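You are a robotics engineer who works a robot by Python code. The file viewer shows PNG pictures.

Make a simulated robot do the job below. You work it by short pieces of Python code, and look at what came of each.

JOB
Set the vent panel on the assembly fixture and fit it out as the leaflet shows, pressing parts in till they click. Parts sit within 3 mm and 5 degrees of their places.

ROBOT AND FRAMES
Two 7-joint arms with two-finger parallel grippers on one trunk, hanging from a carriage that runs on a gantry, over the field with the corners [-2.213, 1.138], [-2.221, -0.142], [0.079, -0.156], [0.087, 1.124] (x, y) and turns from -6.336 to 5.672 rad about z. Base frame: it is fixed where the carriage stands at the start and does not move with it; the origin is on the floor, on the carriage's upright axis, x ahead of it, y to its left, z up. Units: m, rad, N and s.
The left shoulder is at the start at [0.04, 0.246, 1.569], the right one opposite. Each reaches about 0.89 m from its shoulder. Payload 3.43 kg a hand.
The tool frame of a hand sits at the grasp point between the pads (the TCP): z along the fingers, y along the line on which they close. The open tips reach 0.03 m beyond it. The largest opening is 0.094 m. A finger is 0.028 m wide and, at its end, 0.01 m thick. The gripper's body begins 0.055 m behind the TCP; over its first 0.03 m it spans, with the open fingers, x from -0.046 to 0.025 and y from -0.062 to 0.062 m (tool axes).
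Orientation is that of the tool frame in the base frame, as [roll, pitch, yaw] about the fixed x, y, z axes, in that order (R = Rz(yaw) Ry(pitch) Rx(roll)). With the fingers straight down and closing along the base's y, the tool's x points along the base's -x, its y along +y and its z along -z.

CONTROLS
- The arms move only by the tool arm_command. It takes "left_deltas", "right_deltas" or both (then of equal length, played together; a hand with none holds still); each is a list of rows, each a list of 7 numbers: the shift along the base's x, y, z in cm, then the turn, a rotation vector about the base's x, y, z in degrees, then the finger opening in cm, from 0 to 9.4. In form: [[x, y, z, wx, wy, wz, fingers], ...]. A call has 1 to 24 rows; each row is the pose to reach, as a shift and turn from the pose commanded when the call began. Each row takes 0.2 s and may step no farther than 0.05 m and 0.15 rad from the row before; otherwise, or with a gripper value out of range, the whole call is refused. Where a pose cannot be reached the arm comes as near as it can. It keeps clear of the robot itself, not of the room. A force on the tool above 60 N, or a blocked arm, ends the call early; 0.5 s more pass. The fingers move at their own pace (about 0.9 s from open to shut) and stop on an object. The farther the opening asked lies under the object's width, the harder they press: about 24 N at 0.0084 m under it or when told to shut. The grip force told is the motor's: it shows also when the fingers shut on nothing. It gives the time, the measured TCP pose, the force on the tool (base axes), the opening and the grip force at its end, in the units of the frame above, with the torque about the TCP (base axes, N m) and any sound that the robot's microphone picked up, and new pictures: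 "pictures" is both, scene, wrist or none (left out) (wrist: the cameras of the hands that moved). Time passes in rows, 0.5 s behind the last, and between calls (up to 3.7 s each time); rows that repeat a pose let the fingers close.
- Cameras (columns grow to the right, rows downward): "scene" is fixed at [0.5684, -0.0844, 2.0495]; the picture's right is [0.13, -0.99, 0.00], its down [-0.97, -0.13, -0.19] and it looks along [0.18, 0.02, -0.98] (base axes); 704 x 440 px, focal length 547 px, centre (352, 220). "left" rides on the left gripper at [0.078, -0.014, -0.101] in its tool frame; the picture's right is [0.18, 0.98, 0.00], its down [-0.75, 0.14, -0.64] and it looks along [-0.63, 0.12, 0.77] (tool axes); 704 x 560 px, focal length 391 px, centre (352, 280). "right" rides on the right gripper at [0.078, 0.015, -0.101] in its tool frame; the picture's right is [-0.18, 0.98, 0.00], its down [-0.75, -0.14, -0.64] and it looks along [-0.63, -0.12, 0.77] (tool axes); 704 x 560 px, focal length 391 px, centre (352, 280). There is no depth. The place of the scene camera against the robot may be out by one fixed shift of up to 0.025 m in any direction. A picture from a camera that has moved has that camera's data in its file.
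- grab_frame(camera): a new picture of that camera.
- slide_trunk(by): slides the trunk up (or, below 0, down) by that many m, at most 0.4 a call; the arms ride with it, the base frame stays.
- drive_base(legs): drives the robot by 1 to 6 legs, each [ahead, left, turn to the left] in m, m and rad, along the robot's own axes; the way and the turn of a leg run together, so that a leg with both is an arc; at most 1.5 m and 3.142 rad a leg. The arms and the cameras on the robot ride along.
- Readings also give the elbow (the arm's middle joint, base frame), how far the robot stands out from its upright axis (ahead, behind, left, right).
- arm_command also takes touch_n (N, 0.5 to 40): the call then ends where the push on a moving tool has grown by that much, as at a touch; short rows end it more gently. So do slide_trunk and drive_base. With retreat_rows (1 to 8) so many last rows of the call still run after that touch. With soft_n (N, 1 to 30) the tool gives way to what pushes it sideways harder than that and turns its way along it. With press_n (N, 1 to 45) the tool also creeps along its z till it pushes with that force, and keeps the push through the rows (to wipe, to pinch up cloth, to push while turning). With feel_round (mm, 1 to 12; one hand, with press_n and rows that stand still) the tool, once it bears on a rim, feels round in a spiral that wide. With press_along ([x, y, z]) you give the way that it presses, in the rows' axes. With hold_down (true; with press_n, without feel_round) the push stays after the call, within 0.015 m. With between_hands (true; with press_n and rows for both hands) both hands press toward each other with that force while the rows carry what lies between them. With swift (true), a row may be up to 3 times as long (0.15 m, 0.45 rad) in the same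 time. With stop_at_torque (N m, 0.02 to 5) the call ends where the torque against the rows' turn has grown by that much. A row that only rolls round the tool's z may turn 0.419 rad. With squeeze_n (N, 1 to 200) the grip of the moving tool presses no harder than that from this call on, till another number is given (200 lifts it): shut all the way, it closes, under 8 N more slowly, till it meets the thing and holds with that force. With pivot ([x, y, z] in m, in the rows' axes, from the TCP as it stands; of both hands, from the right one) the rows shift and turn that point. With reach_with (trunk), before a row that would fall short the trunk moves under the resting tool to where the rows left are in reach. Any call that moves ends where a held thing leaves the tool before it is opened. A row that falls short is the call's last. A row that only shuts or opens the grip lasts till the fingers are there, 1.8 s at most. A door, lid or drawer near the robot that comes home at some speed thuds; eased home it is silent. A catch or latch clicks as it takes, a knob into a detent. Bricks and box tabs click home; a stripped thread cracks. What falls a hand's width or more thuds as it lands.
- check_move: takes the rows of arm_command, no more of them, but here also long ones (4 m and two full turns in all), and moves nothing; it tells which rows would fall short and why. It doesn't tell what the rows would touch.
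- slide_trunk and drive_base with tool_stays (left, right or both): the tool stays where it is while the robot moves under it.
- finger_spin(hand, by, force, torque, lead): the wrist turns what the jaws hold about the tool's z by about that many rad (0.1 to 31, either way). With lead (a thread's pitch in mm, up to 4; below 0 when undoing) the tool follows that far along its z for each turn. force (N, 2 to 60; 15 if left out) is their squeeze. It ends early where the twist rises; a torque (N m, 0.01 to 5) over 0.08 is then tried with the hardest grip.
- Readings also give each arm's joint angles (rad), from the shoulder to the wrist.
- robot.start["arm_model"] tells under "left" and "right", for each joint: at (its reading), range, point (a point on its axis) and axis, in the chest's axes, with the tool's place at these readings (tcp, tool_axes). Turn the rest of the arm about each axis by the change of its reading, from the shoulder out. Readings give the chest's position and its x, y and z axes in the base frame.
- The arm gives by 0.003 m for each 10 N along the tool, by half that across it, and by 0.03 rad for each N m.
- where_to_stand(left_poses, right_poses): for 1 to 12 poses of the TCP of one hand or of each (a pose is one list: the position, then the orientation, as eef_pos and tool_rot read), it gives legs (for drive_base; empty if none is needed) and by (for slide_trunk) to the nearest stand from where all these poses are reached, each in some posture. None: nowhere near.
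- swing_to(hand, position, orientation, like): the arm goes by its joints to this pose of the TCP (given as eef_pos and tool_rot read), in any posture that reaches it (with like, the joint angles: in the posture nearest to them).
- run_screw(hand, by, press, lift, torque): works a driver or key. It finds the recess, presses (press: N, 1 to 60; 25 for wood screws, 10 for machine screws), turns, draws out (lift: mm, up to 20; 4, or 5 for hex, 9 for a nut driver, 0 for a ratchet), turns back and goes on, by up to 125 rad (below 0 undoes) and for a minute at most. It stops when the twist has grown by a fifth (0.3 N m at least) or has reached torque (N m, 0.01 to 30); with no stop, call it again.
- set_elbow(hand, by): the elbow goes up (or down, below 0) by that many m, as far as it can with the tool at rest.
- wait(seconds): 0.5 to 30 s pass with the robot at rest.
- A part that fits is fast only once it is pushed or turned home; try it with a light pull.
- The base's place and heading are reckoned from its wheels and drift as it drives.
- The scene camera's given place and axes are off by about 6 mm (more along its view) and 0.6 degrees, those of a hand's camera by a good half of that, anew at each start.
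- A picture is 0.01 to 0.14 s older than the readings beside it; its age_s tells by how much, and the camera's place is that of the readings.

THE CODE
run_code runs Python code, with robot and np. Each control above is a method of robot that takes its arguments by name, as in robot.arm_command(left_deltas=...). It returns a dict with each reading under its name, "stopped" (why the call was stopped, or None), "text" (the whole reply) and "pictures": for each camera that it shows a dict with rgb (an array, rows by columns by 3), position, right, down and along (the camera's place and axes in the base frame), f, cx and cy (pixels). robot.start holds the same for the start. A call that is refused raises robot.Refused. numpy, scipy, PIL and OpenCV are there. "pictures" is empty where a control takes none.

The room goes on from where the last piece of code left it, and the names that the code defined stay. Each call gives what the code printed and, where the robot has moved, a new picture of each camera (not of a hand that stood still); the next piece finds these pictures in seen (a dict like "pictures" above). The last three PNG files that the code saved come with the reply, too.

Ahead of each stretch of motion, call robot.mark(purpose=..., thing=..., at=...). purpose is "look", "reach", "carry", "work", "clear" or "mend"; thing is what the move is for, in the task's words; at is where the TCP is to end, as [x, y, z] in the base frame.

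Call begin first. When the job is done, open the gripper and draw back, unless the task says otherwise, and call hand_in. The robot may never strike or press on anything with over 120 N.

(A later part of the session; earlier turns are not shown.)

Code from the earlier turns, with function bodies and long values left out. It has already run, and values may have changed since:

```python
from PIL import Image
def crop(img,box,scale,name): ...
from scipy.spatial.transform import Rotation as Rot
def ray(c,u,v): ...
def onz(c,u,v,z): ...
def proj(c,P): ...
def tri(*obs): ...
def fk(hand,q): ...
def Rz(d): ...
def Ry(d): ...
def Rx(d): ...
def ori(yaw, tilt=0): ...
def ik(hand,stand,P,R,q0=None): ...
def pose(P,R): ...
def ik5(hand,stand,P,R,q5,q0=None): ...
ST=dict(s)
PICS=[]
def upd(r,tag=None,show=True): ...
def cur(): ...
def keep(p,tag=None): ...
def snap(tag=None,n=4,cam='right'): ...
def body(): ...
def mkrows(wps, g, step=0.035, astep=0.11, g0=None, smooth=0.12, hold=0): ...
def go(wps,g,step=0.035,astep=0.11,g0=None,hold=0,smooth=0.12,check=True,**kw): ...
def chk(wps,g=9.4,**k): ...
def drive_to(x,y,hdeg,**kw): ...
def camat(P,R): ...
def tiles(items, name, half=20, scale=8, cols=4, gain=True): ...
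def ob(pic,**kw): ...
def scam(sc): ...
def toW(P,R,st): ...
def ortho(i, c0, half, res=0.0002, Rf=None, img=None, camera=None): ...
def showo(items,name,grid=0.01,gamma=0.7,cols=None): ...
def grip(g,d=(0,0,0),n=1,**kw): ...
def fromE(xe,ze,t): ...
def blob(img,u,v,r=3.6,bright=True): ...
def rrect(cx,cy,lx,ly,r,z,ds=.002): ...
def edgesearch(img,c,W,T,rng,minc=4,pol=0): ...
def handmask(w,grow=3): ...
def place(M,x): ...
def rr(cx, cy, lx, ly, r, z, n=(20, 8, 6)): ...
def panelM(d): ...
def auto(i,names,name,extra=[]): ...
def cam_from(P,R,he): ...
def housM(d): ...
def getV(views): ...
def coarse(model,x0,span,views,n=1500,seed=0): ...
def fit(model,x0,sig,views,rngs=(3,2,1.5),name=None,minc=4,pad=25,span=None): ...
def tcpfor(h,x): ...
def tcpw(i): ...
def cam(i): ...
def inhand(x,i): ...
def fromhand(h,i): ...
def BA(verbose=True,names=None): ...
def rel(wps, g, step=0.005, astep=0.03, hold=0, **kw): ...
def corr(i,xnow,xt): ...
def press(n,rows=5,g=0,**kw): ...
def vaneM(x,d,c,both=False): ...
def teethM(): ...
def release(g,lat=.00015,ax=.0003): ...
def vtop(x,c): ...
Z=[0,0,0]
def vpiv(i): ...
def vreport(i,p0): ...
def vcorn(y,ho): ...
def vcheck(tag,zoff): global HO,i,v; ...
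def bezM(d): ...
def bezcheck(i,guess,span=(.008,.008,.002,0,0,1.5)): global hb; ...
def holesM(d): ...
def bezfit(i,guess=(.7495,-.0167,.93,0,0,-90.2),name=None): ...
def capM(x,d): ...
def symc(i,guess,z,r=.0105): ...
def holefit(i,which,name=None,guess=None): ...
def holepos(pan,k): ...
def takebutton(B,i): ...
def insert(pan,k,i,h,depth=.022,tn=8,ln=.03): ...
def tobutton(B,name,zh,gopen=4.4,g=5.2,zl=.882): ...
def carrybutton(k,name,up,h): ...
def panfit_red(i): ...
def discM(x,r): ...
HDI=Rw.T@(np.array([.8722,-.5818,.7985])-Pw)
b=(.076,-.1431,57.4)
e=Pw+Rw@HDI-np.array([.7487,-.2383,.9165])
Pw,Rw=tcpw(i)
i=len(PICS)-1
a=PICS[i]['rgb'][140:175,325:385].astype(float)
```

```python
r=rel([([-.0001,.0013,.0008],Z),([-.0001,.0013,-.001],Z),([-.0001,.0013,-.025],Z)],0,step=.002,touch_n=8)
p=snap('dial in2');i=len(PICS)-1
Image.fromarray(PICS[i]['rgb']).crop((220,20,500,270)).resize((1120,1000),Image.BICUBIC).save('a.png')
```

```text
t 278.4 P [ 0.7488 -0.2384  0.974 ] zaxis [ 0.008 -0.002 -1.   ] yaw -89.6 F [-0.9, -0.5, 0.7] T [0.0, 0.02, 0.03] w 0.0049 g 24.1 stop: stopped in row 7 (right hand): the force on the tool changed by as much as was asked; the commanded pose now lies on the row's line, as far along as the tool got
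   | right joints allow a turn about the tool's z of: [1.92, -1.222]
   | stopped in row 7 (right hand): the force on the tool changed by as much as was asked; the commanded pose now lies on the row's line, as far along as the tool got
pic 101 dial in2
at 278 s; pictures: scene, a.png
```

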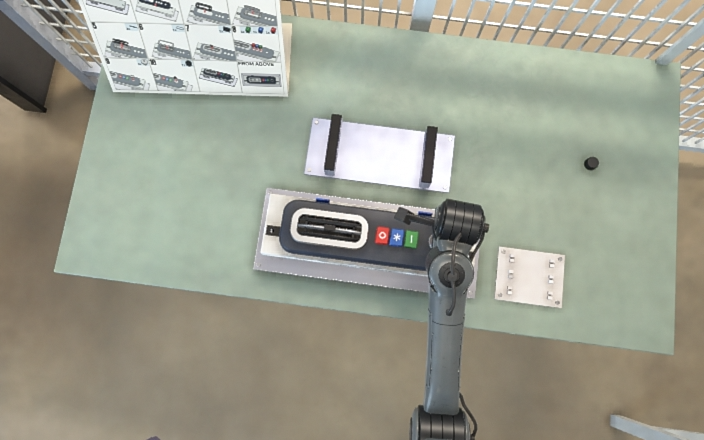

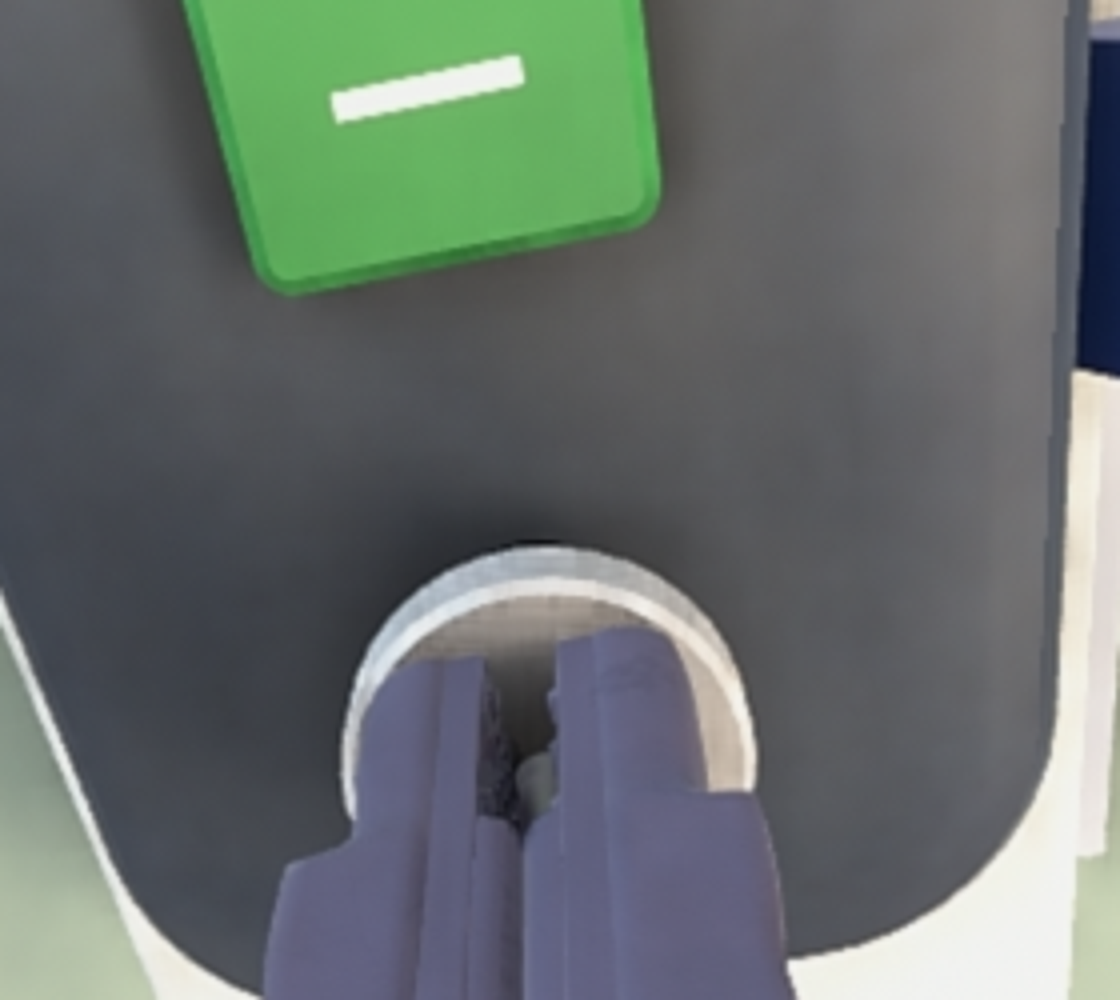

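```python
for k in (98,99,101):
    Pw,Rw=tcpw(k);s,_=symc(k,[.749,-.186,.927],.927)
    print(k,'stem bottom - hole',Pw+Rw@HDI-np.array([s[0],s[1]-.0523,.9165]))
# disc position in hand, each picture
for k in (95,96,98,99,101):
    Pw,Rw=tcpw(k)
    def M(x,c):
        m=rr(0,0,2*x[3],2*x[3],x[3],0,(0,0,24)).copy()
        m[:,:3]=(m[:,:3]+x[:3])@Rw.T+Pw;m[:,3:6]=m[:,3:6]@Rw.T;return m
    x=fit(M,[.0003,-.0003,.038,.019],[.002,.002,1e-5,1e-5],[k],rngs=(2,1.5,1),name='b.png' if k==101 else None)
p=snap('dial rim2',n=12);i=len(PICS)-1
a=PICS[i]['rgb'][140:175,325:385].astype(float)
Image.fromarray((np.clip(a/110,0,1)**.7*255).astype(np.uint8)).resize((1200,700),Image.BICUBIC).save('a.png')
x=fit(lambda x,c:discM(x,x[3])[lambda_sel] if False else discM(x,x[3]),[.7487,-.2383,.9165,.0107],[.001,.001,1e-5,.0003],[98],rngs=(1.2,1),name='c.png')
```

```text
symbol [ 0.7487 -0.186 ] area mm2 32.7 contrast 135
98 stem bottom - hole [-0.0014  0.0006  0.0181]
symbol [ 0.749  -0.1855] area mm2 31.2 contrast 132
99 stem bottom - hole [ 0.0003 -0.001  -0.0001]
symbol [ 0.7488 -0.1856] area mm2 30.7 contrast 140
101 stem bottom - hole [ 0.0003 -0.0001 -0.0017]
fit [ 0.0002 -0.      0.038   0.019 ] n 34 med|e| 0.10 sd [0.0001 0.0001 0.     0.    ]
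fit [ 0.0002 -0.      0.038   0.019 ] n 34 med|e| 0.08 sd [0.0001 0.0001 0.     0.    ]
fit [0.0003 0.     0.038  0.019 ] n 34 med|e| 0.12 sd [0.0001 0.0001 0.     0.    ]
fit [-0.0001 -0.0001  0.038   0.019 ] n 33 med|e| 0.18 sd [0.0001 0.0001 0.     0.    ]
fit [-0.0001 -0.0001  0.038   0.019 ] n 33 med|e| 0.16 sd [0.0001 0.0001 0.     0.    ]
pic 102 dial rim2
fit [ 0.7485 -0.2382  0.9165  0.0108] n 32 med|e| 0.17 sd [0.0001 0.0001 0.     0.0001]
at 278 s; pictures: b.png, a.png, c.png
```

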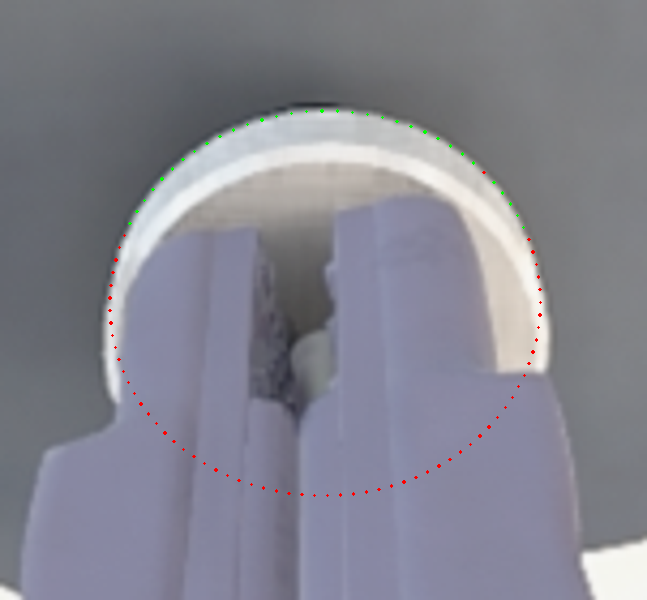

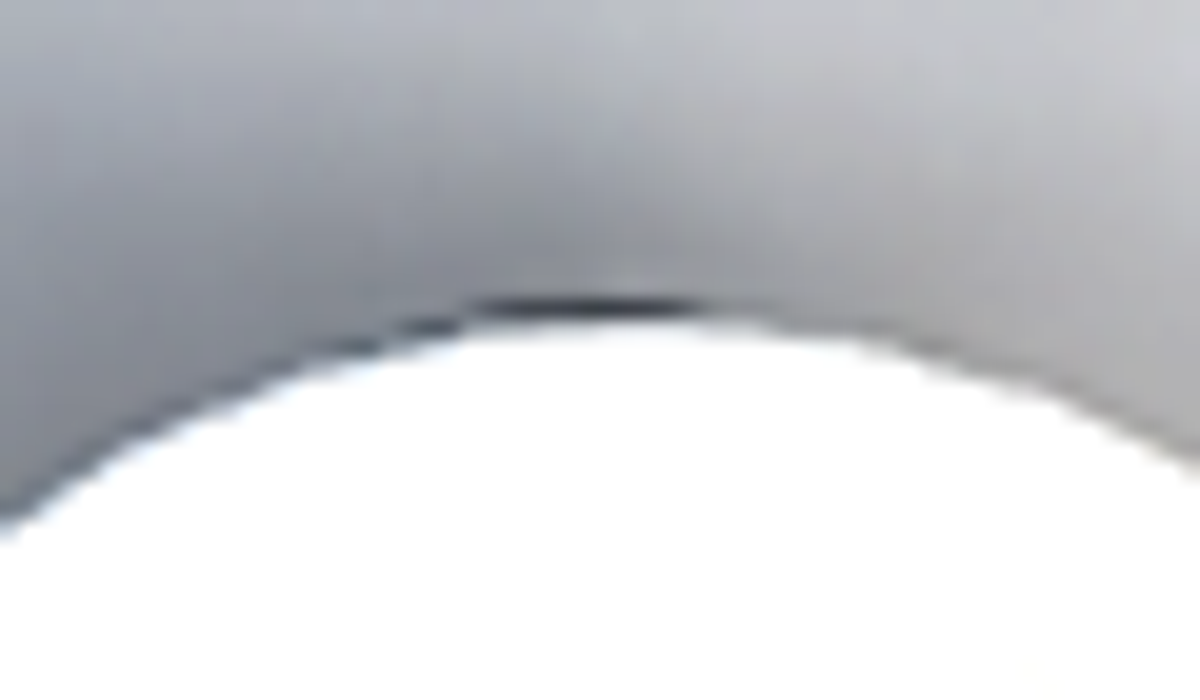

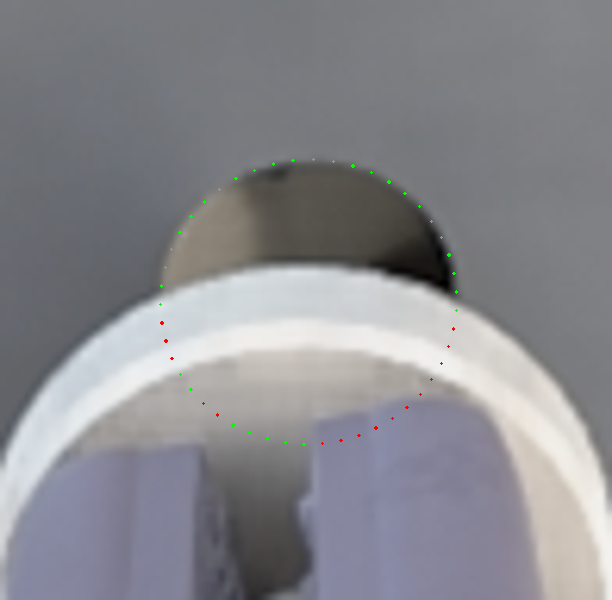

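```python
r=rel([([-.0006,.0006,0],Z),([-.0006,.0006,-.001],Z),([-.0006,.0006,-.023],Z)],0,step=.002,touch_n=10)
p=snap('dial in3');i=len(PICS)-1
Image.fromarray(PICS[i]['rgb']).crop((220,20,500,270)).resize((1120,1000),Image.BICUBIC).save('a.png')
```

```text
t 280.1 P [ 0.7498 -0.2387  0.9747] zaxis [ 0.008 -0.002 -1.   ] yaw -89.6 F [-0.4, 0.0, 1.4] T [-0.01, -0.03, 0.03] w 0.0049 g 24.4 stop: stopped in row 6 (right hand): the force on the tool changed by as much as was asked; the commanded pose now lies on the row's line, as far along as the tool got
   | right joints allow a turn about the tool's z of: [1.92, -1.222]
   | stopped in row 6 (right hand): the force on the tool changed by as much as was asked; the commanded pose now lies on the row's line, as far along as the tool got
pic 103 dial in3
at 280 s; pictures: scene, a.png
```

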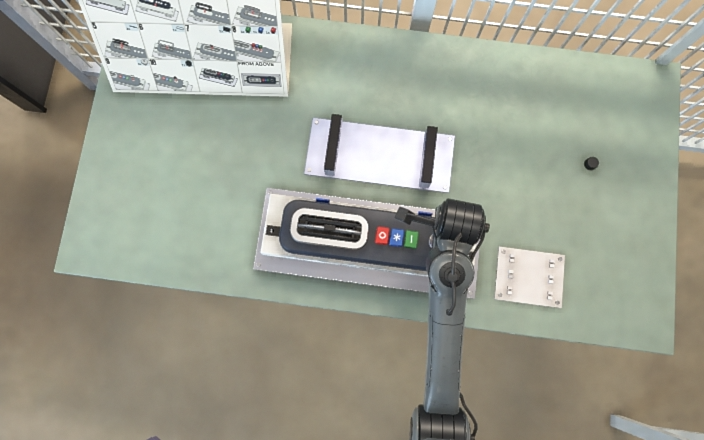

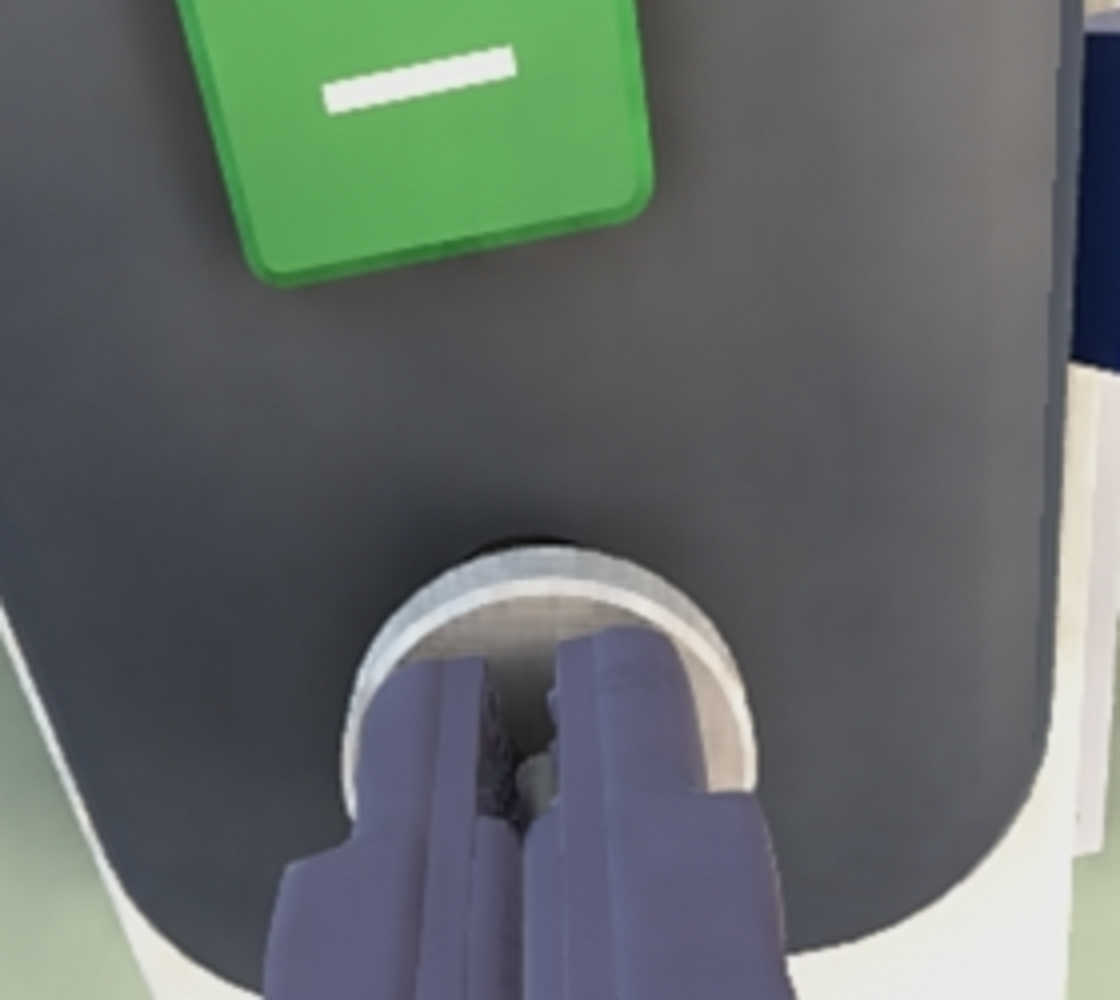

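```python
HDI=np.array([.0001,-.0001,.0585])
def derr(k):
    Pw,Rw=tcpw(k);s,_=symc(k,[.749,-.186,.927],.927)
    e=Pw+Rw@HDI-np.array([s[0]-.0002,s[1]-.0522,.9165]);print('stem bottom - hole',e);return e
e=derr(i)
r=rel([([-e[0]/2,-e[1]/2,.0015],Z),([-e[0],-e[1],.0015],Z),([-e[0],-e[1],-.012],Z)],0,step=.0012,touch_n=3)
p=snap('dial in4');i=len(PICS)-1;e=derr(i)
Image.fromarray(PICS[i]['rgb']).crop((220,20,500,270)).resize((1120,1000),Image.BICUBIC).save('a.png')
```

```text
symbol [ 0.7492 -0.1853] area mm2 31.0 contrast 137
stem bottom - hole [ 0.0011 -0.0013 -0.0003]
t 284.0 P [ 0.7474 -0.2364  0.9627] zaxis [ 0.008 -0.002 -1.   ] yaw -89.5 F [-0.1, 0.0, -0.2] T [0.02, -0.01, 0.01] w 0.0049 g 23.7 stop: None
   | right joints allow a turn about the tool's z of: [2.094, -1.396]
pic 104 dial in4
symbol [ 0.7481 -0.1861] area mm2 31.1 contrast 143
stem bottom - hole [-0.0002  0.0019 -0.0123]
at 284 s; pictures: scene, right, a.png
```

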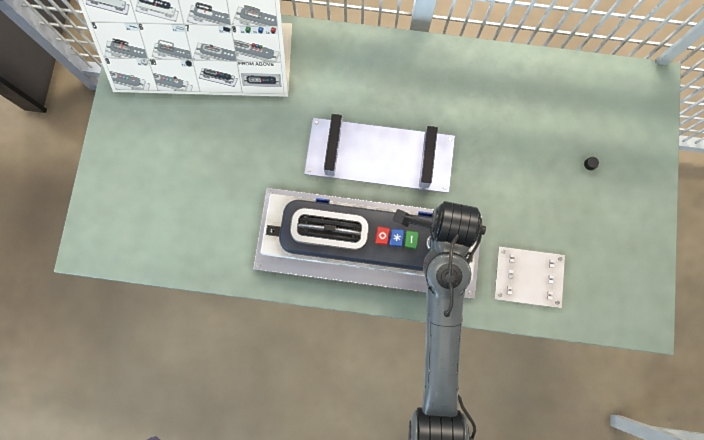

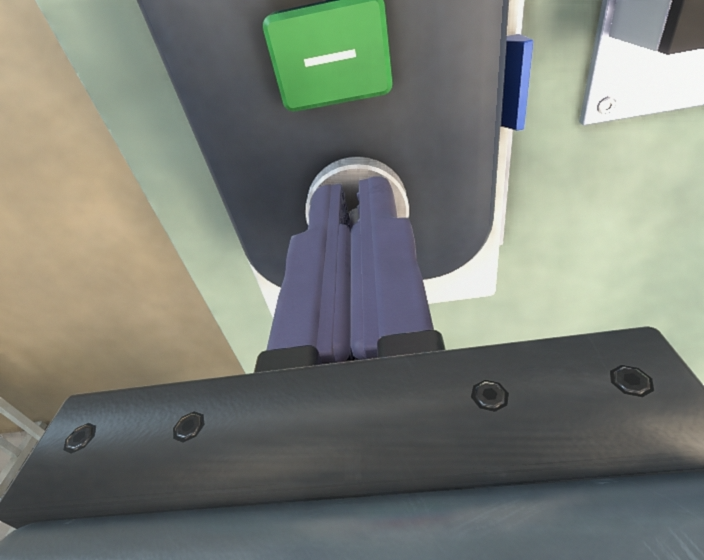

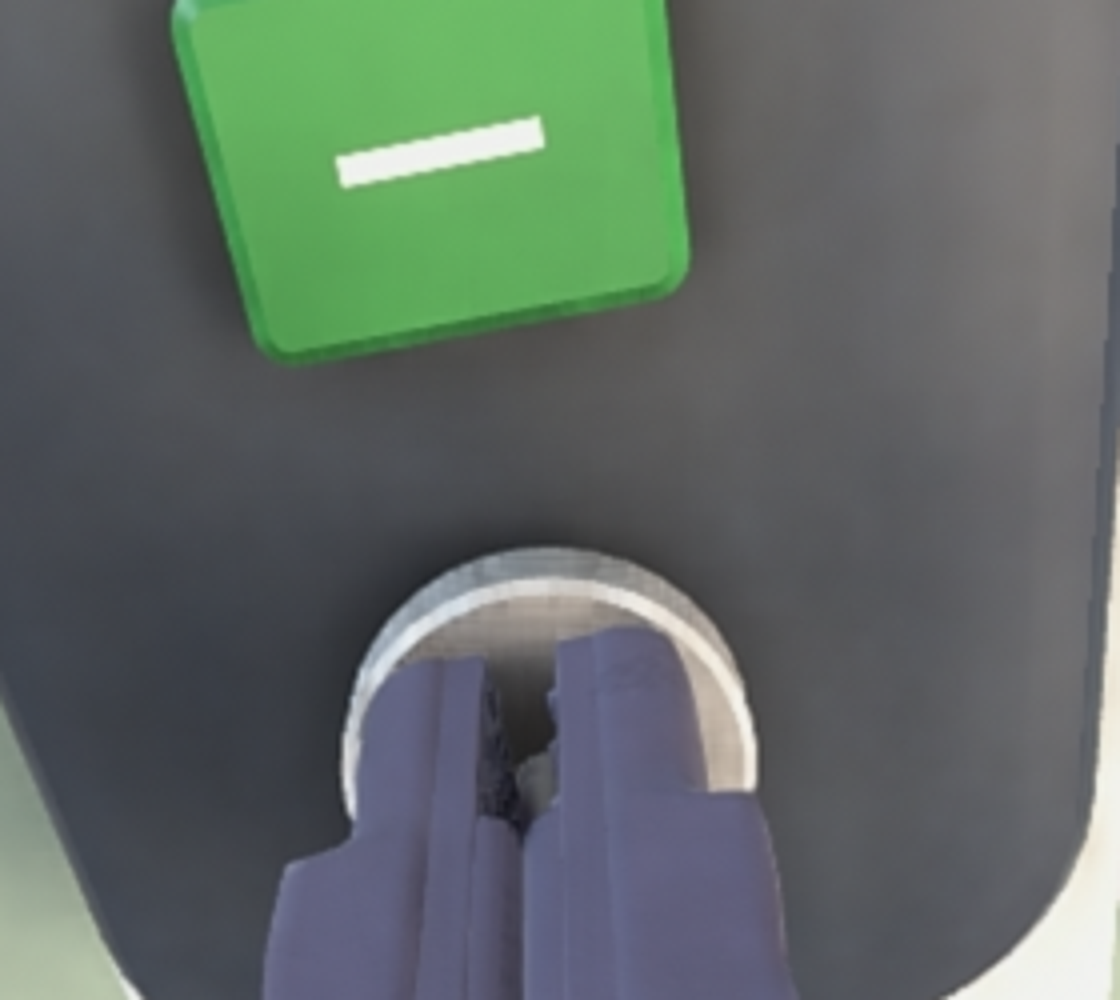

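```python
r=rel([([0,-.0004,-.014],Z)],0,step=.002,touch_n=9)
p=snap('dial in5');i=len(PICS)-1;e=derr(i)
Image.fromarray(PICS[i]['rgb']).crop((220,20,500,270)).resize((1120,1000),Image.BICUBIC).save('a.png')
```

```text
t 286.0 P [ 0.7492 -0.238   0.9572] zaxis [ 0.008  0.005 -1.   ] yaw -89.6 F [-0.6, -0.2, 0.0] T [0.03, 0.02, 0.0] w 0.0049 g 23.5 stop: stopped in row 8 (right hand): the force on the tool changed by as much as was asked; the commanded pose now lies on the row's line, as far along as the tool got
   | right joints allow a turn about the tool's z of: [2.094, -1.396]
   | heard: snap
   | stopped in row 8 (right hand): the force on the tool changed by as much as was asked; the commanded pose now lies on the row's line, as far along as the tool got
pic 105 dial in5
symbol [ 0.7495 -0.1866] area mm2 31.1 contrast 138
stem bottom - hole [ 0.0002  0.0012 -0.0178]
at 286 s; pictures: scene, right, a.png
```

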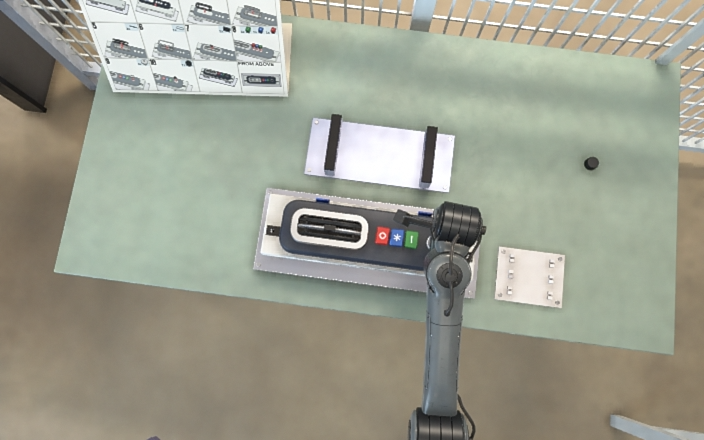

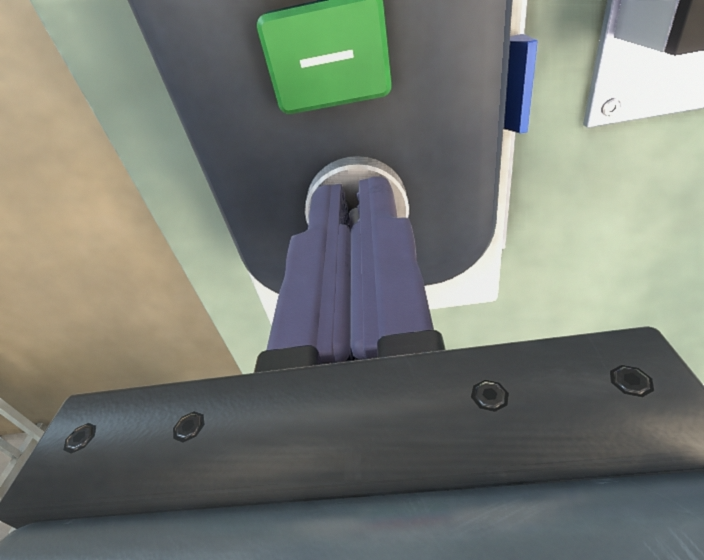

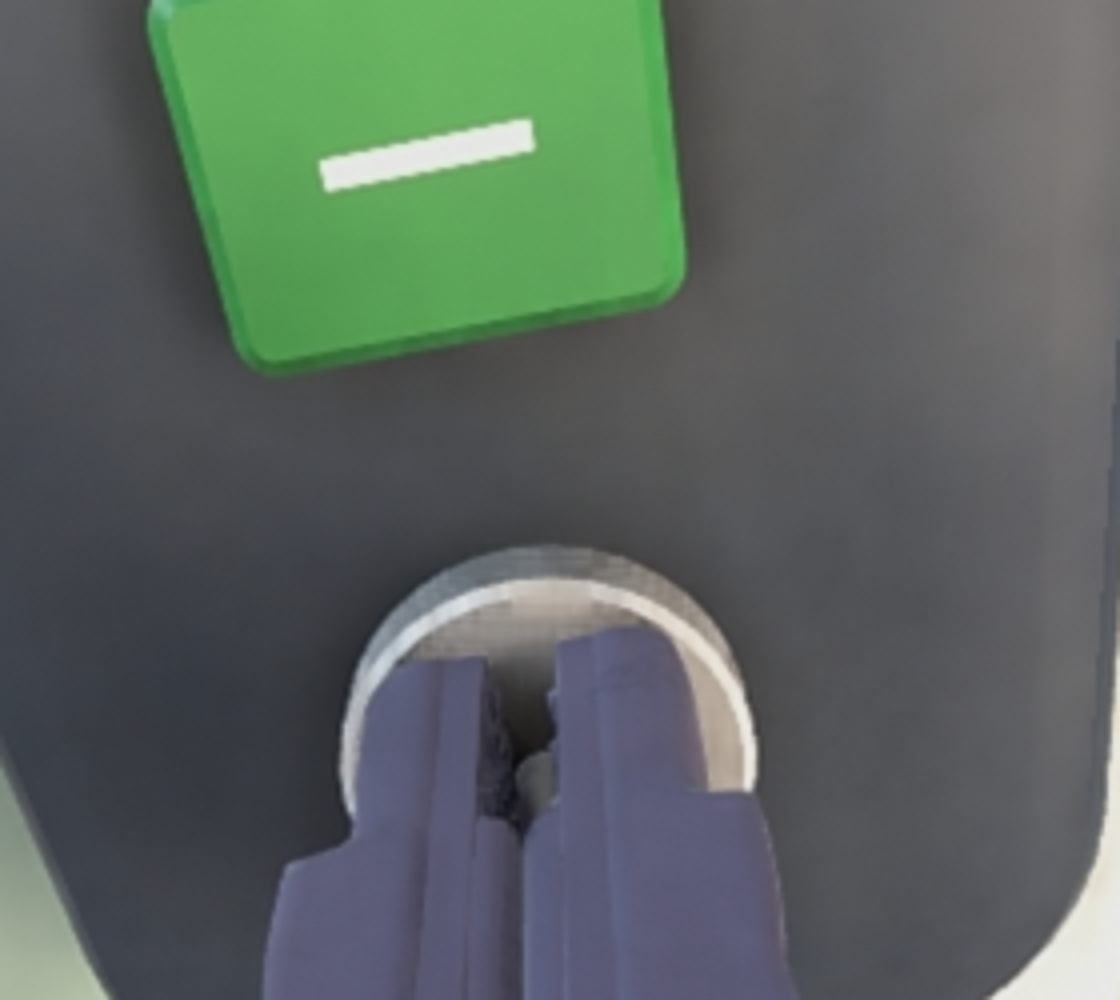

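```python
showo([(k,[.9972,-.5913,.816],.03,.00015) for k in (73,85,93,94,96,97)],'a.png',cols=3,gamma=.45)
KN=fit(lambda x,c:discM(x,x[3]),[.9972,-.5913,.816,.0145],[.003,.003,.004,.002],[93,96,97,85],name='b.png',span=[.003,.003,.004,.001])
```

```text
fit [ 0.9991 -0.5942  0.818   0.0133] n 164 med|e| 0.45 sd [0.0001 0.0001 0.0002 0.0001]
at 286 s; pictures: a.png, b.png
```

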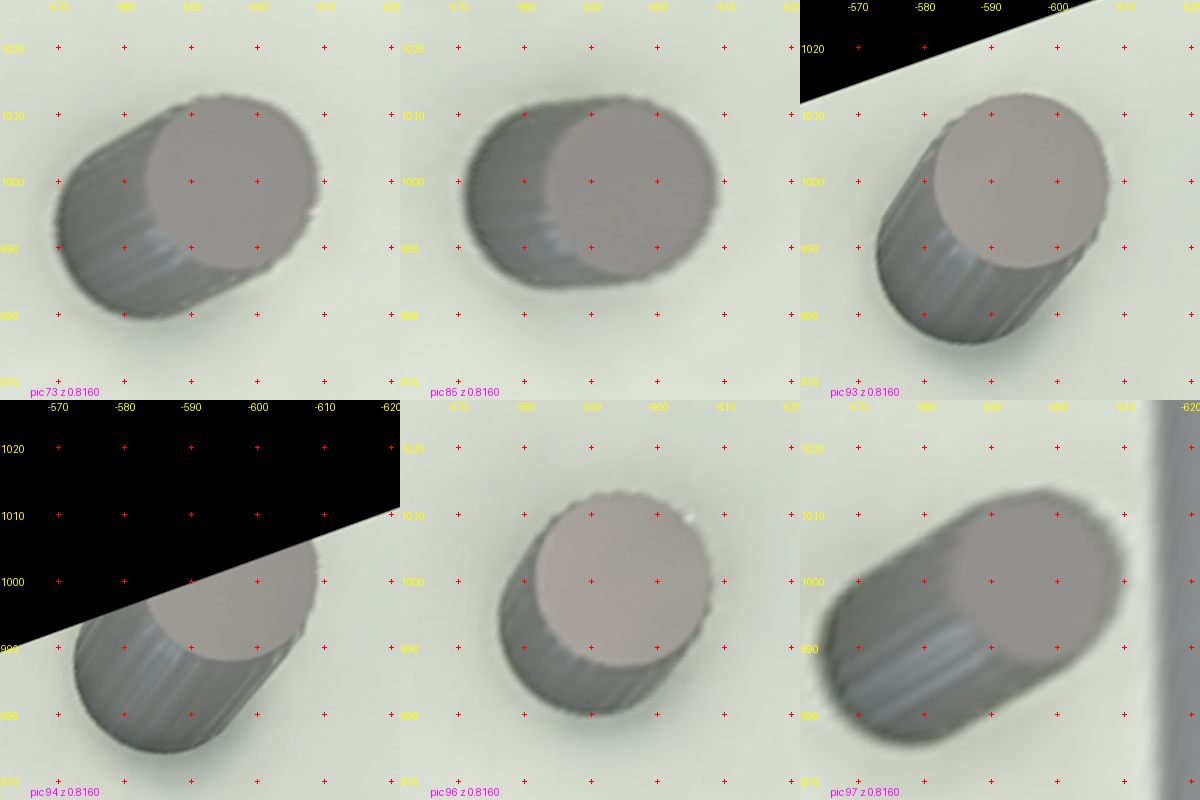

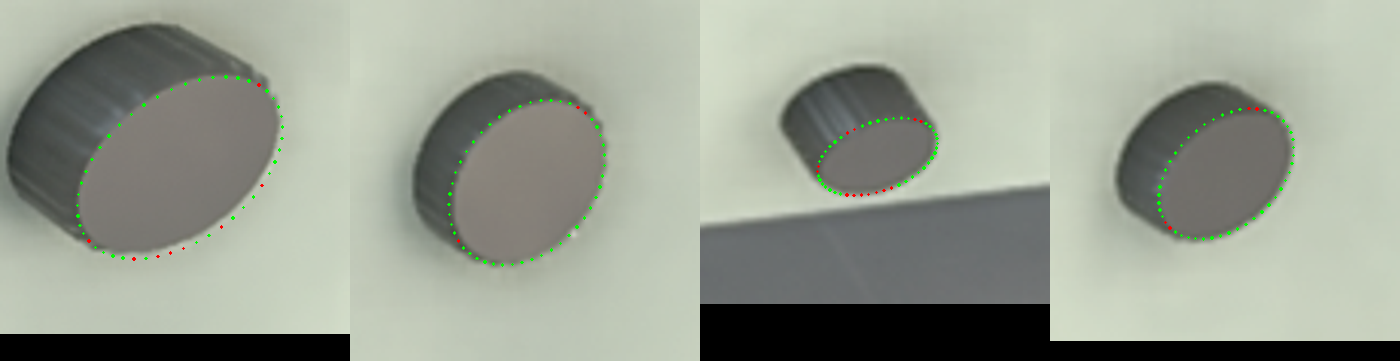

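```python
def ktcp(base,yaw,t,d=.006,clear=.003):
    R=ori(yaw,t);f=Rz(yaw)@[1,0,0]
    corner=np.array(base)-d*f+[0,0,clear]
    return corner-R@[.014,0,.031],R
q=np.array(ST['right_joint angles']);KB=np.array([.9993,-.5943,.7985])
for t in (25,30,35):
    P,R=ktcp(KB,-27,t)
    for z in (1.08,1.12,1.16,1.2,1.24):
        print(t,z,P.round(3),ik('right',(*b,z),P,R,np.array([0.18,1.066,1.391,0.457,0.2,-1.0,0.0])))
for t in (30,):
  for yaw in (-27,-60,-90,0):
    P,R=ktcp([.749,-.2385,.924],yaw,t)
    for z in (1.36,1.42,1.48):
        print(t,yaw,z,P.round(3),ik('right',(*b,z),P+[0,0,.025],R,q))
print(ST['left_eef_pos'],ST['left_elbow'],ST['stands out'])
print([ (Rz(b[2])@x+[b[0],b[1],1.396]).round(3) for x in fk('right',q)[2]])
```

```text
25 1.08 [ 0.994 -0.591  0.836] (array([ 0.28,  1.21,  1.28,  0.46,  0.01, -1.25, -0.01]), np.float64(0.0), array([ 0.6 , -0.39,  1.  ]))
25 1.12 [ 0.994 -0.591  0.836] (array([ 0.28,  1.23,  1.27,  0.32, -0.  , -1.13,  0.  ]), np.float64(0.0), array([ 0.6 , -0.39,  1.04]))
25 1.16 [ 0.994 -0.591  0.836] (array([ 0.3 ,  1.25,  1.25,  0.18, -0.  , -1.  ,  0.  ]), np.float64(0.51), array([ 0.6 , -0.39,  1.09]))
25 1.2 [ 0.994 -0.591  0.836] (array([ 0.25,  1.19,  1.3 ,  0.18, -0.  , -0.93,  0.  ]), np.float64(1.38), array([ 0.6 , -0.39,  1.11]))
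25 1.24 [ 0.994 -0.591  0.836] (array([ 0.22,  1.14,  1.33,  0.18, -0.  , -0.86,  0.  ]), np.float64(2.47), array([ 0.59, -0.39,  1.13]))
30 1.08 [ 0.991 -0.59   0.835] (array([ 0.48,  1.12,  1.27,  0.59,  0.53, -1.17, -0.57]), np.float64(0.0), array([ 0.61, -0.36,  0.98]))
30 1.12 [ 0.991 -0.59   0.835] (array([ 0.32,  1.06,  1.35,  0.6 ,  0.27, -1.15, -0.3 ]), np.float64(0.0), array([ 0.59, -0.37,  0.99]))
30 1.16 [ 0.991 -0.59   0.835] (array([ 0.18,  1.06,  1.36,  0.51, -0.01, -1.06,  0.01]), np.float64(0.0), array([ 0.58, -0.38,  1.03]))
30 1.2 [ 0.991 -0.59   0.835] (array([ 0.24,  1.17,  1.31,  0.19, -0.  , -0.85,  0.  ]), np.float64(0.05), array([ 0.6 , -0.39,  1.1 ]))
30 1.24 [ 0.991 -0.59   0.835] (array([ 0.21,  1.12,  1.34,  0.18, -0.  , -0.77,  0.  ]), np.float64(1.2), array([ 0.59, -0.39,  1.12]))
35 1.08 [ 0.988 -0.589  0.835] (array([ 0.58,  1.04,  1.33,  0.71,  0.69, -1.06, -0.82]), np.float64(0.0), array([ 0.61, -0.34,  0.96]))
35 1.12 [ 0.988 -0.589  0.835] (array([ 0.48,  0.99,  1.4 ,  0.7 ,  0.54, -1.02, -0.68]), np.float64(0.0), array([ 0.6 , -0.34,  0.98]))
35 1.16 [ 0.988 -0.589  0.835] (array([-0.04,  0.99,  1.36,  0.67, -0.31, -1.  ,  0.41]), np.float64(0.0), array([ 0.56, -0.4 ,  1.  ]))
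35 1.2 [ 0.988 -0.589  0.835] (array([ 0.1 ,  0.97,  1.37,  0.56, -0.07, -0.92,  0.1 ]), np.float64(0.0), array([ 0.57, -0.38,  1.04]))
35 1.24 [ 0.988 -0.589  0.835] (array([ 0.19,  1.09,  1.35,  0.2 , -0.  , -0.69,  0.  ]), np.float64(0.03), array([ 0.59, -0.39,  1.12]))
30 -27 1.36 [ 0.741 -0.234  0.961] (array([-0.32,  0.28,  0.67,  2.07, -0.04, -1.64,  0.97]), np.float64(0.0), array([ 0.36, -0.37,  1.05]))
30 -27 1.42 [ 0.741 -0.234  0.961] (array([-0.35,  0.32,  0.7 ,  1.93, -0.61, -1.49,  1.55]), np.float64(0.0), array([ 0.36, -0.38,  1.12]))
30 -27 1.48 [ 0.741 -0.234  0.961] (array([-0.26,  0.19,  0.48,  1.77,  0.68, -1.29,  0.4 ]), np.float64(0.0), array([ 0.34, -0.33,  1.15]))
30 -60 1.36 [ 0.744 -0.23   0.961] (array([-0.24,  0.47,  0.52,  1.92,  0.  , -1.93,  1.58]), np.float64(0.0), array([ 0.42, -0.37,  1.07]))
30 -60 1.42 [ 0.744 -0.23   0.961] (array([-0.27,  0.46,  0.44,  1.8 ,  0.03, -1.79,  1.64]), np.float64(0.0), array([ 0.41, -0.37,  1.13]))
30 -60 1.48 [ 0.744 -0.23   0.961] (array([-0.27,  0.48,  0.32,  1.65,  0.22, -1.65,  1.58]), np.float64(0.0), array([ 0.42, -0.37,  1.19]))
30 -90 1.36 [ 0.749 -0.229  0.961] (array([-0.12,  0.48,  0.52,  1.72,  0.  , -2.  ,  1.99]), np.float64(3.87), array([ 0.44, -0.34,  1.07]))
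30 -90 1.42 [ 0.749 -0.229  0.961] (array([-0.09,  0.47,  0.46,  1.61,  0.  , -2.  ,  2.05]), np.float64(0.07), array([ 0.45, -0.33,  1.12]))
30 -90 1.48 [ 0.749 -0.229  0.961] (array([-0.09,  0.48,  0.34,  1.46,  0.18, -1.85,  1.97]), np.float64(0.0), array([ 0.45, -0.33,  1.18]))
30 0 1.36 [ 0.74  -0.238  0.961] (array([-0.09,  0.04,  0.76,  2.08,  0.85, -1.52, -0.6 ]), np.float64(0.0), array([ 0.33, -0.27,  1.02]))
30 0 1.42 [ 0.74  -0.238  0.961] (array([-0.33,  0.19,  0.91,  1.95, -0.87, -1.23,  1.15]), np.float64(0.0), array([ 0.33, -0.36,  1.1 ]))
30 0 1.48 [ 0.74  -0.238  0.961] (array([-0.42,  0.21,  0.74,  1.83, -0.46, -1.09,  0.92]), np.float64(0.0), array([ 0.32, -0.39,  1.17]))
[0.2515, 0.2845, 0.9537] [-0.0414, 0.0834, 1.071] [0.505, 0.094, 0.307, 0.672]
[array([ 0.243, -0.203,  1.396]), array([ 0.305, -0.242,  1.396]), array([ 0.323, -0.245,  1.296]), array([ 0.395, -0.25 ,  1.068]), array([ 0.674, -0.231,  1.123]), array([ 0.748, -0.237,  1.147]), array([ 0.749, -0.237,  1.092])]
at 286 s; pictures: none, as the robot has not moved
```

```python
PK,RK=ktcp(KB,-27,30);P,R=cur();dz=.25
PH=PK+np.array([0,0,.028])-.008*(Rz(-27)@[1,0,0])
wps=[(P+[0,0,.03],R),(np.array([.80,-.30,1.01]),ori(-70,6)),(np.array([.89,-.44,1.06]),ori(-48,22)),(PH+[0,0,dz],RK)]
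rows=mkrows(wps,4.6,step=.035,astep=.11);qq=q.copy()
for rw in rows:
    Pp=P+np.array(rw[:3])/100;Rr=Rot.from_rotvec(np.radians(rw[3:6])).as_matrix()@R
    s=ik('right',(*b,1.396),Pp,Rr,qq);qq=s[0];print(Pp.round(3),s)
chk(wps,4.6)
print(robot.where_to_stand(right_poses=[[*map(float,PK),*map(float,Rot.from_matrix(RK).as_euler('xyz'))]])['text'])
```

```text
[ 0.749 -0.238  0.962] (array([ 0.09,  0.15,  0.97,  1.71,  0.05, -1.88,  1.54]), np.float64(0.0), array([ 0.4 , -0.24,  1.07]))
[ 0.749 -0.238  0.974] (array([ 0.1 ,  0.16,  0.98,  1.74,  0.04, -1.92,  1.55]), np.float64(0.0), array([ 0.4 , -0.24,  1.07]))
[ 0.756 -0.246  0.985] (array([ 0.1 ,  0.19,  0.98,  1.74,  0.02, -1.94,  1.51]), np.float64(0.0), array([ 0.41, -0.25,  1.07]))
[ 0.767 -0.259  0.995] (array([ 0.1 ,  0.23,  0.99,  1.72,  0.01, -1.95,  1.43]), np.float64(0.0), array([ 0.42, -0.25,  1.08]))
[ 0.781 -0.277  1.002] (array([ 0.1 ,  0.28,  1.  ,  1.68,  0.01, -1.94,  1.32]), np.float64(0.0), array([ 0.43, -0.26,  1.08]))
[ 0.796 -0.296  1.009] (array([ 0.1 ,  0.33,  1.01,  1.63,  0.  , -1.93,  1.22]), np.float64(0.0), array([ 0.44, -0.28,  1.09]))
[ 0.812 -0.319  1.017] (array([ 0.08,  0.38,  1.02,  1.6 ,  0.  , -1.9 ,  1.12]), np.float64(0.0), array([ 0.46, -0.29,  1.09]))
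[ 0.829 -0.345  1.026] (array([ 0.06,  0.44,  1.04,  1.56,  0.  , -1.86,  1.02]), np.float64(0.0), array([ 0.47, -0.3 ,  1.1 ]))
[ 0.846 -0.372  1.036] (array([ 0.05,  0.49,  1.06,  1.52,  0.  , -1.81,  0.93]), np.float64(0.0), array([ 0.47, -0.32,  1.11]))
[ 0.863 -0.398  1.045] (array([ 0.03,  0.54,  1.08,  1.47,  0.  , -1.75,  0.83]), np.float64(0.0), array([ 0.48, -0.33,  1.12]))
[ 0.88  -0.425  1.055] (array([ 0.02,  0.58,  1.1 ,  1.42,  0.01, -1.69,  0.73]), np.float64(0.0), array([ 0.49, -0.34,  1.13]))
[ 0.897 -0.451  1.064] (array([ 0.09,  0.68,  0.97,  1.25,  0.84, -1.6 , -0.07]), np.float64(0.0), array([ 0.52, -0.33,  1.15]))
[ 0.914 -0.478  1.074] (array([ 0.19,  0.72,  1.04,  1.15,  0.89, -1.5 , -0.29]), np.float64(0.0), array([ 0.54, -0.32,  1.17]))
[ 0.931 -0.504  1.083] (array([ 0.29,  0.78,  1.12,  1.04,  0.88, -1.38, -0.47]), np.float64(0.0), array([ 0.56, -0.32,  1.19]))
[ 0.948 -0.531  1.093] (array([ 0.4 ,  0.85,  1.2 ,  0.92,  0.84, -1.27, -0.61]), np.float64(0.0), array([ 0.58, -0.31,  1.21]))
[ 0.964 -0.555  1.102] (array([ 0.49,  0.93,  1.28,  0.78,  0.78, -1.16, -0.71]), np.float64(0.0), array([ 0.6 , -0.32,  1.24]))
[ 0.975 -0.572  1.108] (array([ 0.52,  1.01,  1.32,  0.67,  0.7 , -1.1 , -0.73]), np.float64(0.0), array([ 0.6 , -0.33,  1.26]))
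[ 0.982 -0.583  1.112] (array([ 0.48,  1.04,  1.34,  0.63,  0.59, -1.1 , -0.65]), np.float64(0.0), array([ 0.6 , -0.35,  1.27]))
[ 0.984 -0.586  1.113] (array([ 0.45,  1.05,  1.34,  0.62,  0.53, -1.11, -0.6 ]), np.float64(0.0), array([ 0.6 , -0.35,  1.27]))
19 rows: every row is in reach
legs: None
by: None
at 286 s; pictures: scene
```

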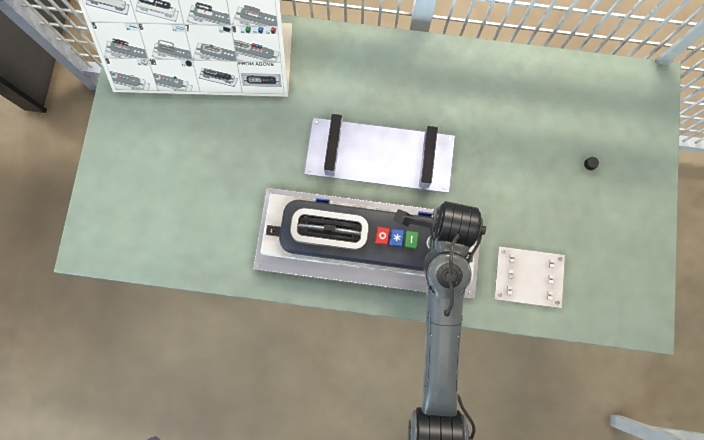

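```python
wps=[(P+[0,0,.03],R),(np.array([.80,-.29,.995]),ori(-70,14)),(np.array([.89,-.44,1.045]),ori(-48,25)),(PH+[0,0,dz],RK)]
chk(wps+[(PK+[0.004,-0.002,dz-.003],RK)],4.6)
rows=mkrows(wps+[(PK+[0.004,-0.002,dz-.003],RK)],4.6)
ok='every row' in robot.check_move(right_deltas=rows)['text']
if ok:
    robot.mark(purpose='clear',thing='rotary switch',at=[float(v) for v in P+[0,0,.03]])
    grip(2.0,d=(0,0,.002))
    p=snap('dial released');i=len(PICS)-1;iD=i
    Image.fromarray(PICS[i]['rgb']).crop((220,20,500,270)).resize((1120,1000),Image.BICUBIC).save('a.png')
    robot.mark(purpose='reach',thing='knob',at=[float(v) for v in PK])
    go(wps,4.6);body()
    p=snap('knob high');i=len(PICS)-1
```

```text
22 rows: every row is in reach
t 286.8 P [ 0.7479 -0.2365  0.959 ] zaxis [ 0.008  0.003 -1.   ] yaw -89.6 F [-0.3, -0.1, 0.5] T [0.01, 0.01, -0.01] w 0.0198 g 0.0 stop: None
   | right joints allow a turn about the tool's z of: [2.094, -1.396]
pic 106 dial released
t 291.1 P [ 0.9838 -0.5868  1.1144] zaxis [ 0.444 -0.231 -0.866] yaw -27.1 F [0.7, -1.1, 1.1] T [0.01, 0.0, -0.01] w 0.0455 g 0.0 stop: None
   | right joints allow a turn about the tool's z of: [4.189, -4.189]
q [-0.024, 1.07, 1.391, 0.665, -0.407, -1.166, 0.459] elbow [0.568, -0.4076, 1.2593] base [0.076, -0.143, 1.002] chest [0.0741, -0.1451, 1.3974]
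pic 107 knob high
at 291 s; pictures: scene, right, a.png
```

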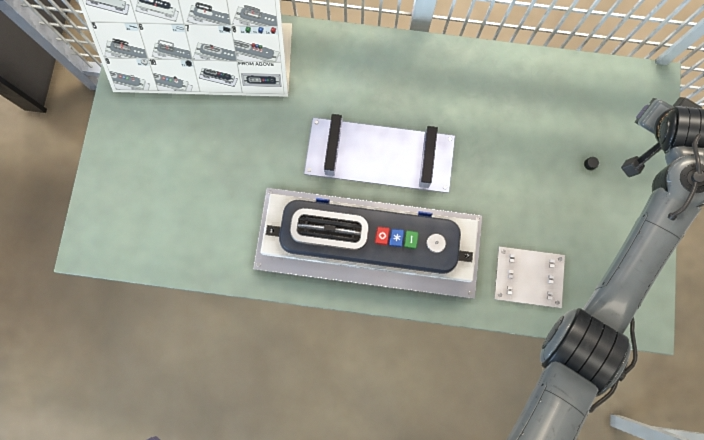

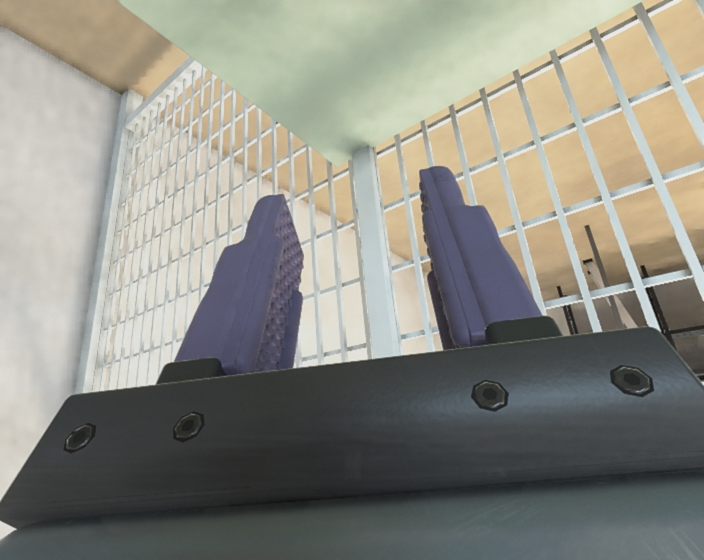

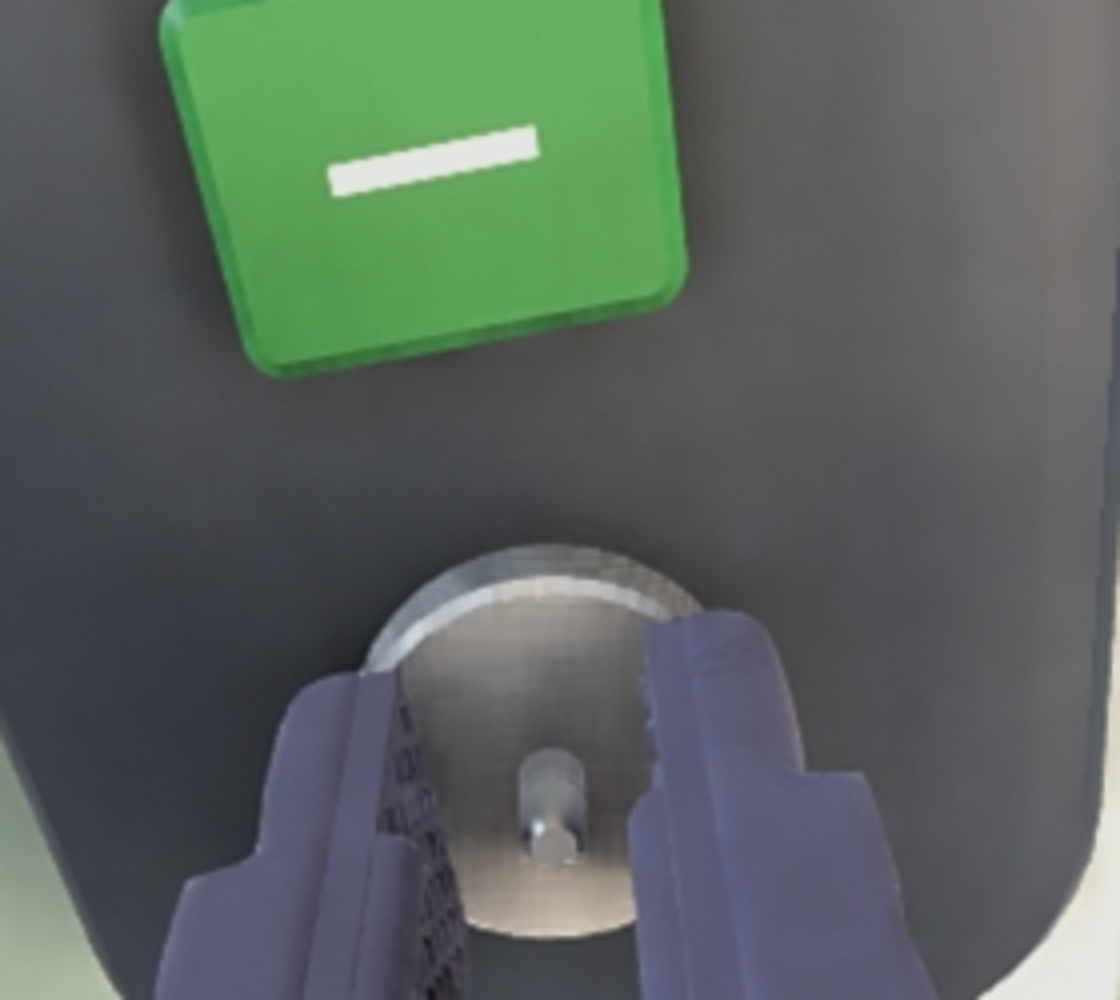

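```python
pl=robot.grab_frame(camera='left')['pictures']['left']
Image.fromarray(pl['rgb']).save('a.png')
print({k:np.round(pl[k],3) for k in ('position','right','down','along')},ST['left_eef_pos'],ST['left_tool_rot'])
def ray(p,u,v): return np.array(p['along'])+np.array(p['right'])*(u-p['cx'])/p['f']+np.array(p['down'])*(v-p['cy'])/p['f']
for uv in ((455,358),(250,170)):
    d=ray(pl,*uv);o=np.array(pl['position']);print(uv,[(o+d*(z-o[2])/d[2]).round(2) for z in (.7,.4,0)])
L=np.array(ST['left_eef_pos'])
for dzz in (.1,.3,.9):
    v=L-[0,0,dzz]-o;print(dzz,pl['cx']+pl['f']*v@pl['right']/(v@pl['along']),pl['cy']+pl['f']*v@pl['down']/(v@pl['along']))
```

```text
{'position': array([0.221, 0.21 , 1.054]), 'right': array([-0.928,  0.373, -0.001]), 'down': array([0.286, 0.711, 0.642]), 'along': array([ 0.24 ,  0.596, -0.766])} [0.2516, 0.2844, 0.9537] [-3.141, 0.0, -2.136]
(455, 358) [array([0.25, 0.67, 0.7 ]), array([0.28, 1.07, 0.4 ]), array([0.31, 1.59, 0.  ])]
(250, 170) [array([0.37, 0.32, 0.7 ]), array([0.5 , 0.42, 0.4 ]), array([0.67, 0.54, 0.  ])]
0.1 351.75343385347975 152.98319446171496
0.3 351.98985296219666 67.1653583567591
0.9 352.16756766508973 2.6566503716514944
at 291 s; pictures: a.png
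```

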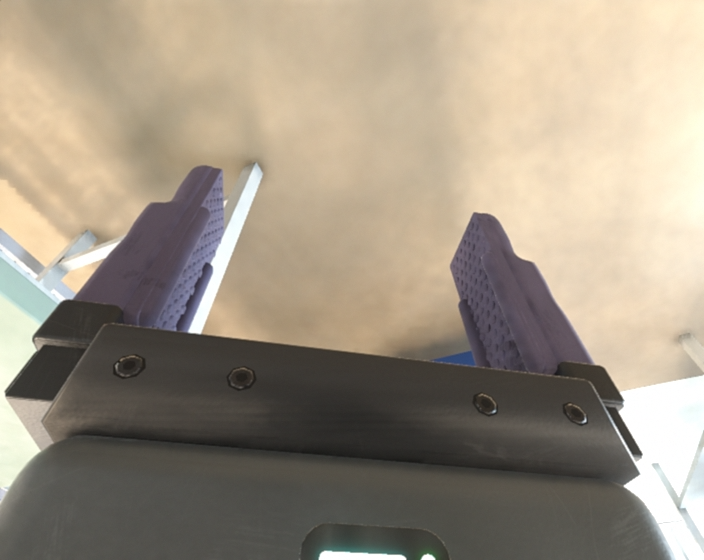

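```python
upd(robot.slide_trunk(by=-.25));body()
p=snap('knob hover',n=6);i=len(PICS)-1;iK=i
Image.fromarray(((PICS[i]['rgb']/255.)**.6*255).astype(np.uint8)).crop((220,20,500,270)).resize((1120,1000),Image.BICUBIC).save('a.png')
showo([(i,[.9993,-.5943,.817],.03,.0001),(i,[.9993,-.5943,.7995],.03,.0001)],'b.png',gamma=.45)
```

```text
t 294.6 P [ 0.9832 -0.5864  0.8656] zaxis [ 0.443 -0.233 -0.866] yaw -27.2 F [0.1, 0.2, -0.6] T [-0.05, 0.0, 0.01] w 0.0455 g 0.2 stop: None
q [-0.026, 1.073, 1.389, 0.663, -0.415, -1.164, 0.471] elbow [0.5678, -0.4098, 1.0096] base [0.076, -0.143, 1.002] chest [0.0729, -0.1438, 1.1466]
pic 108 knob hover
at 295 s; pictures: scene, right, left, a.png, b.png
```

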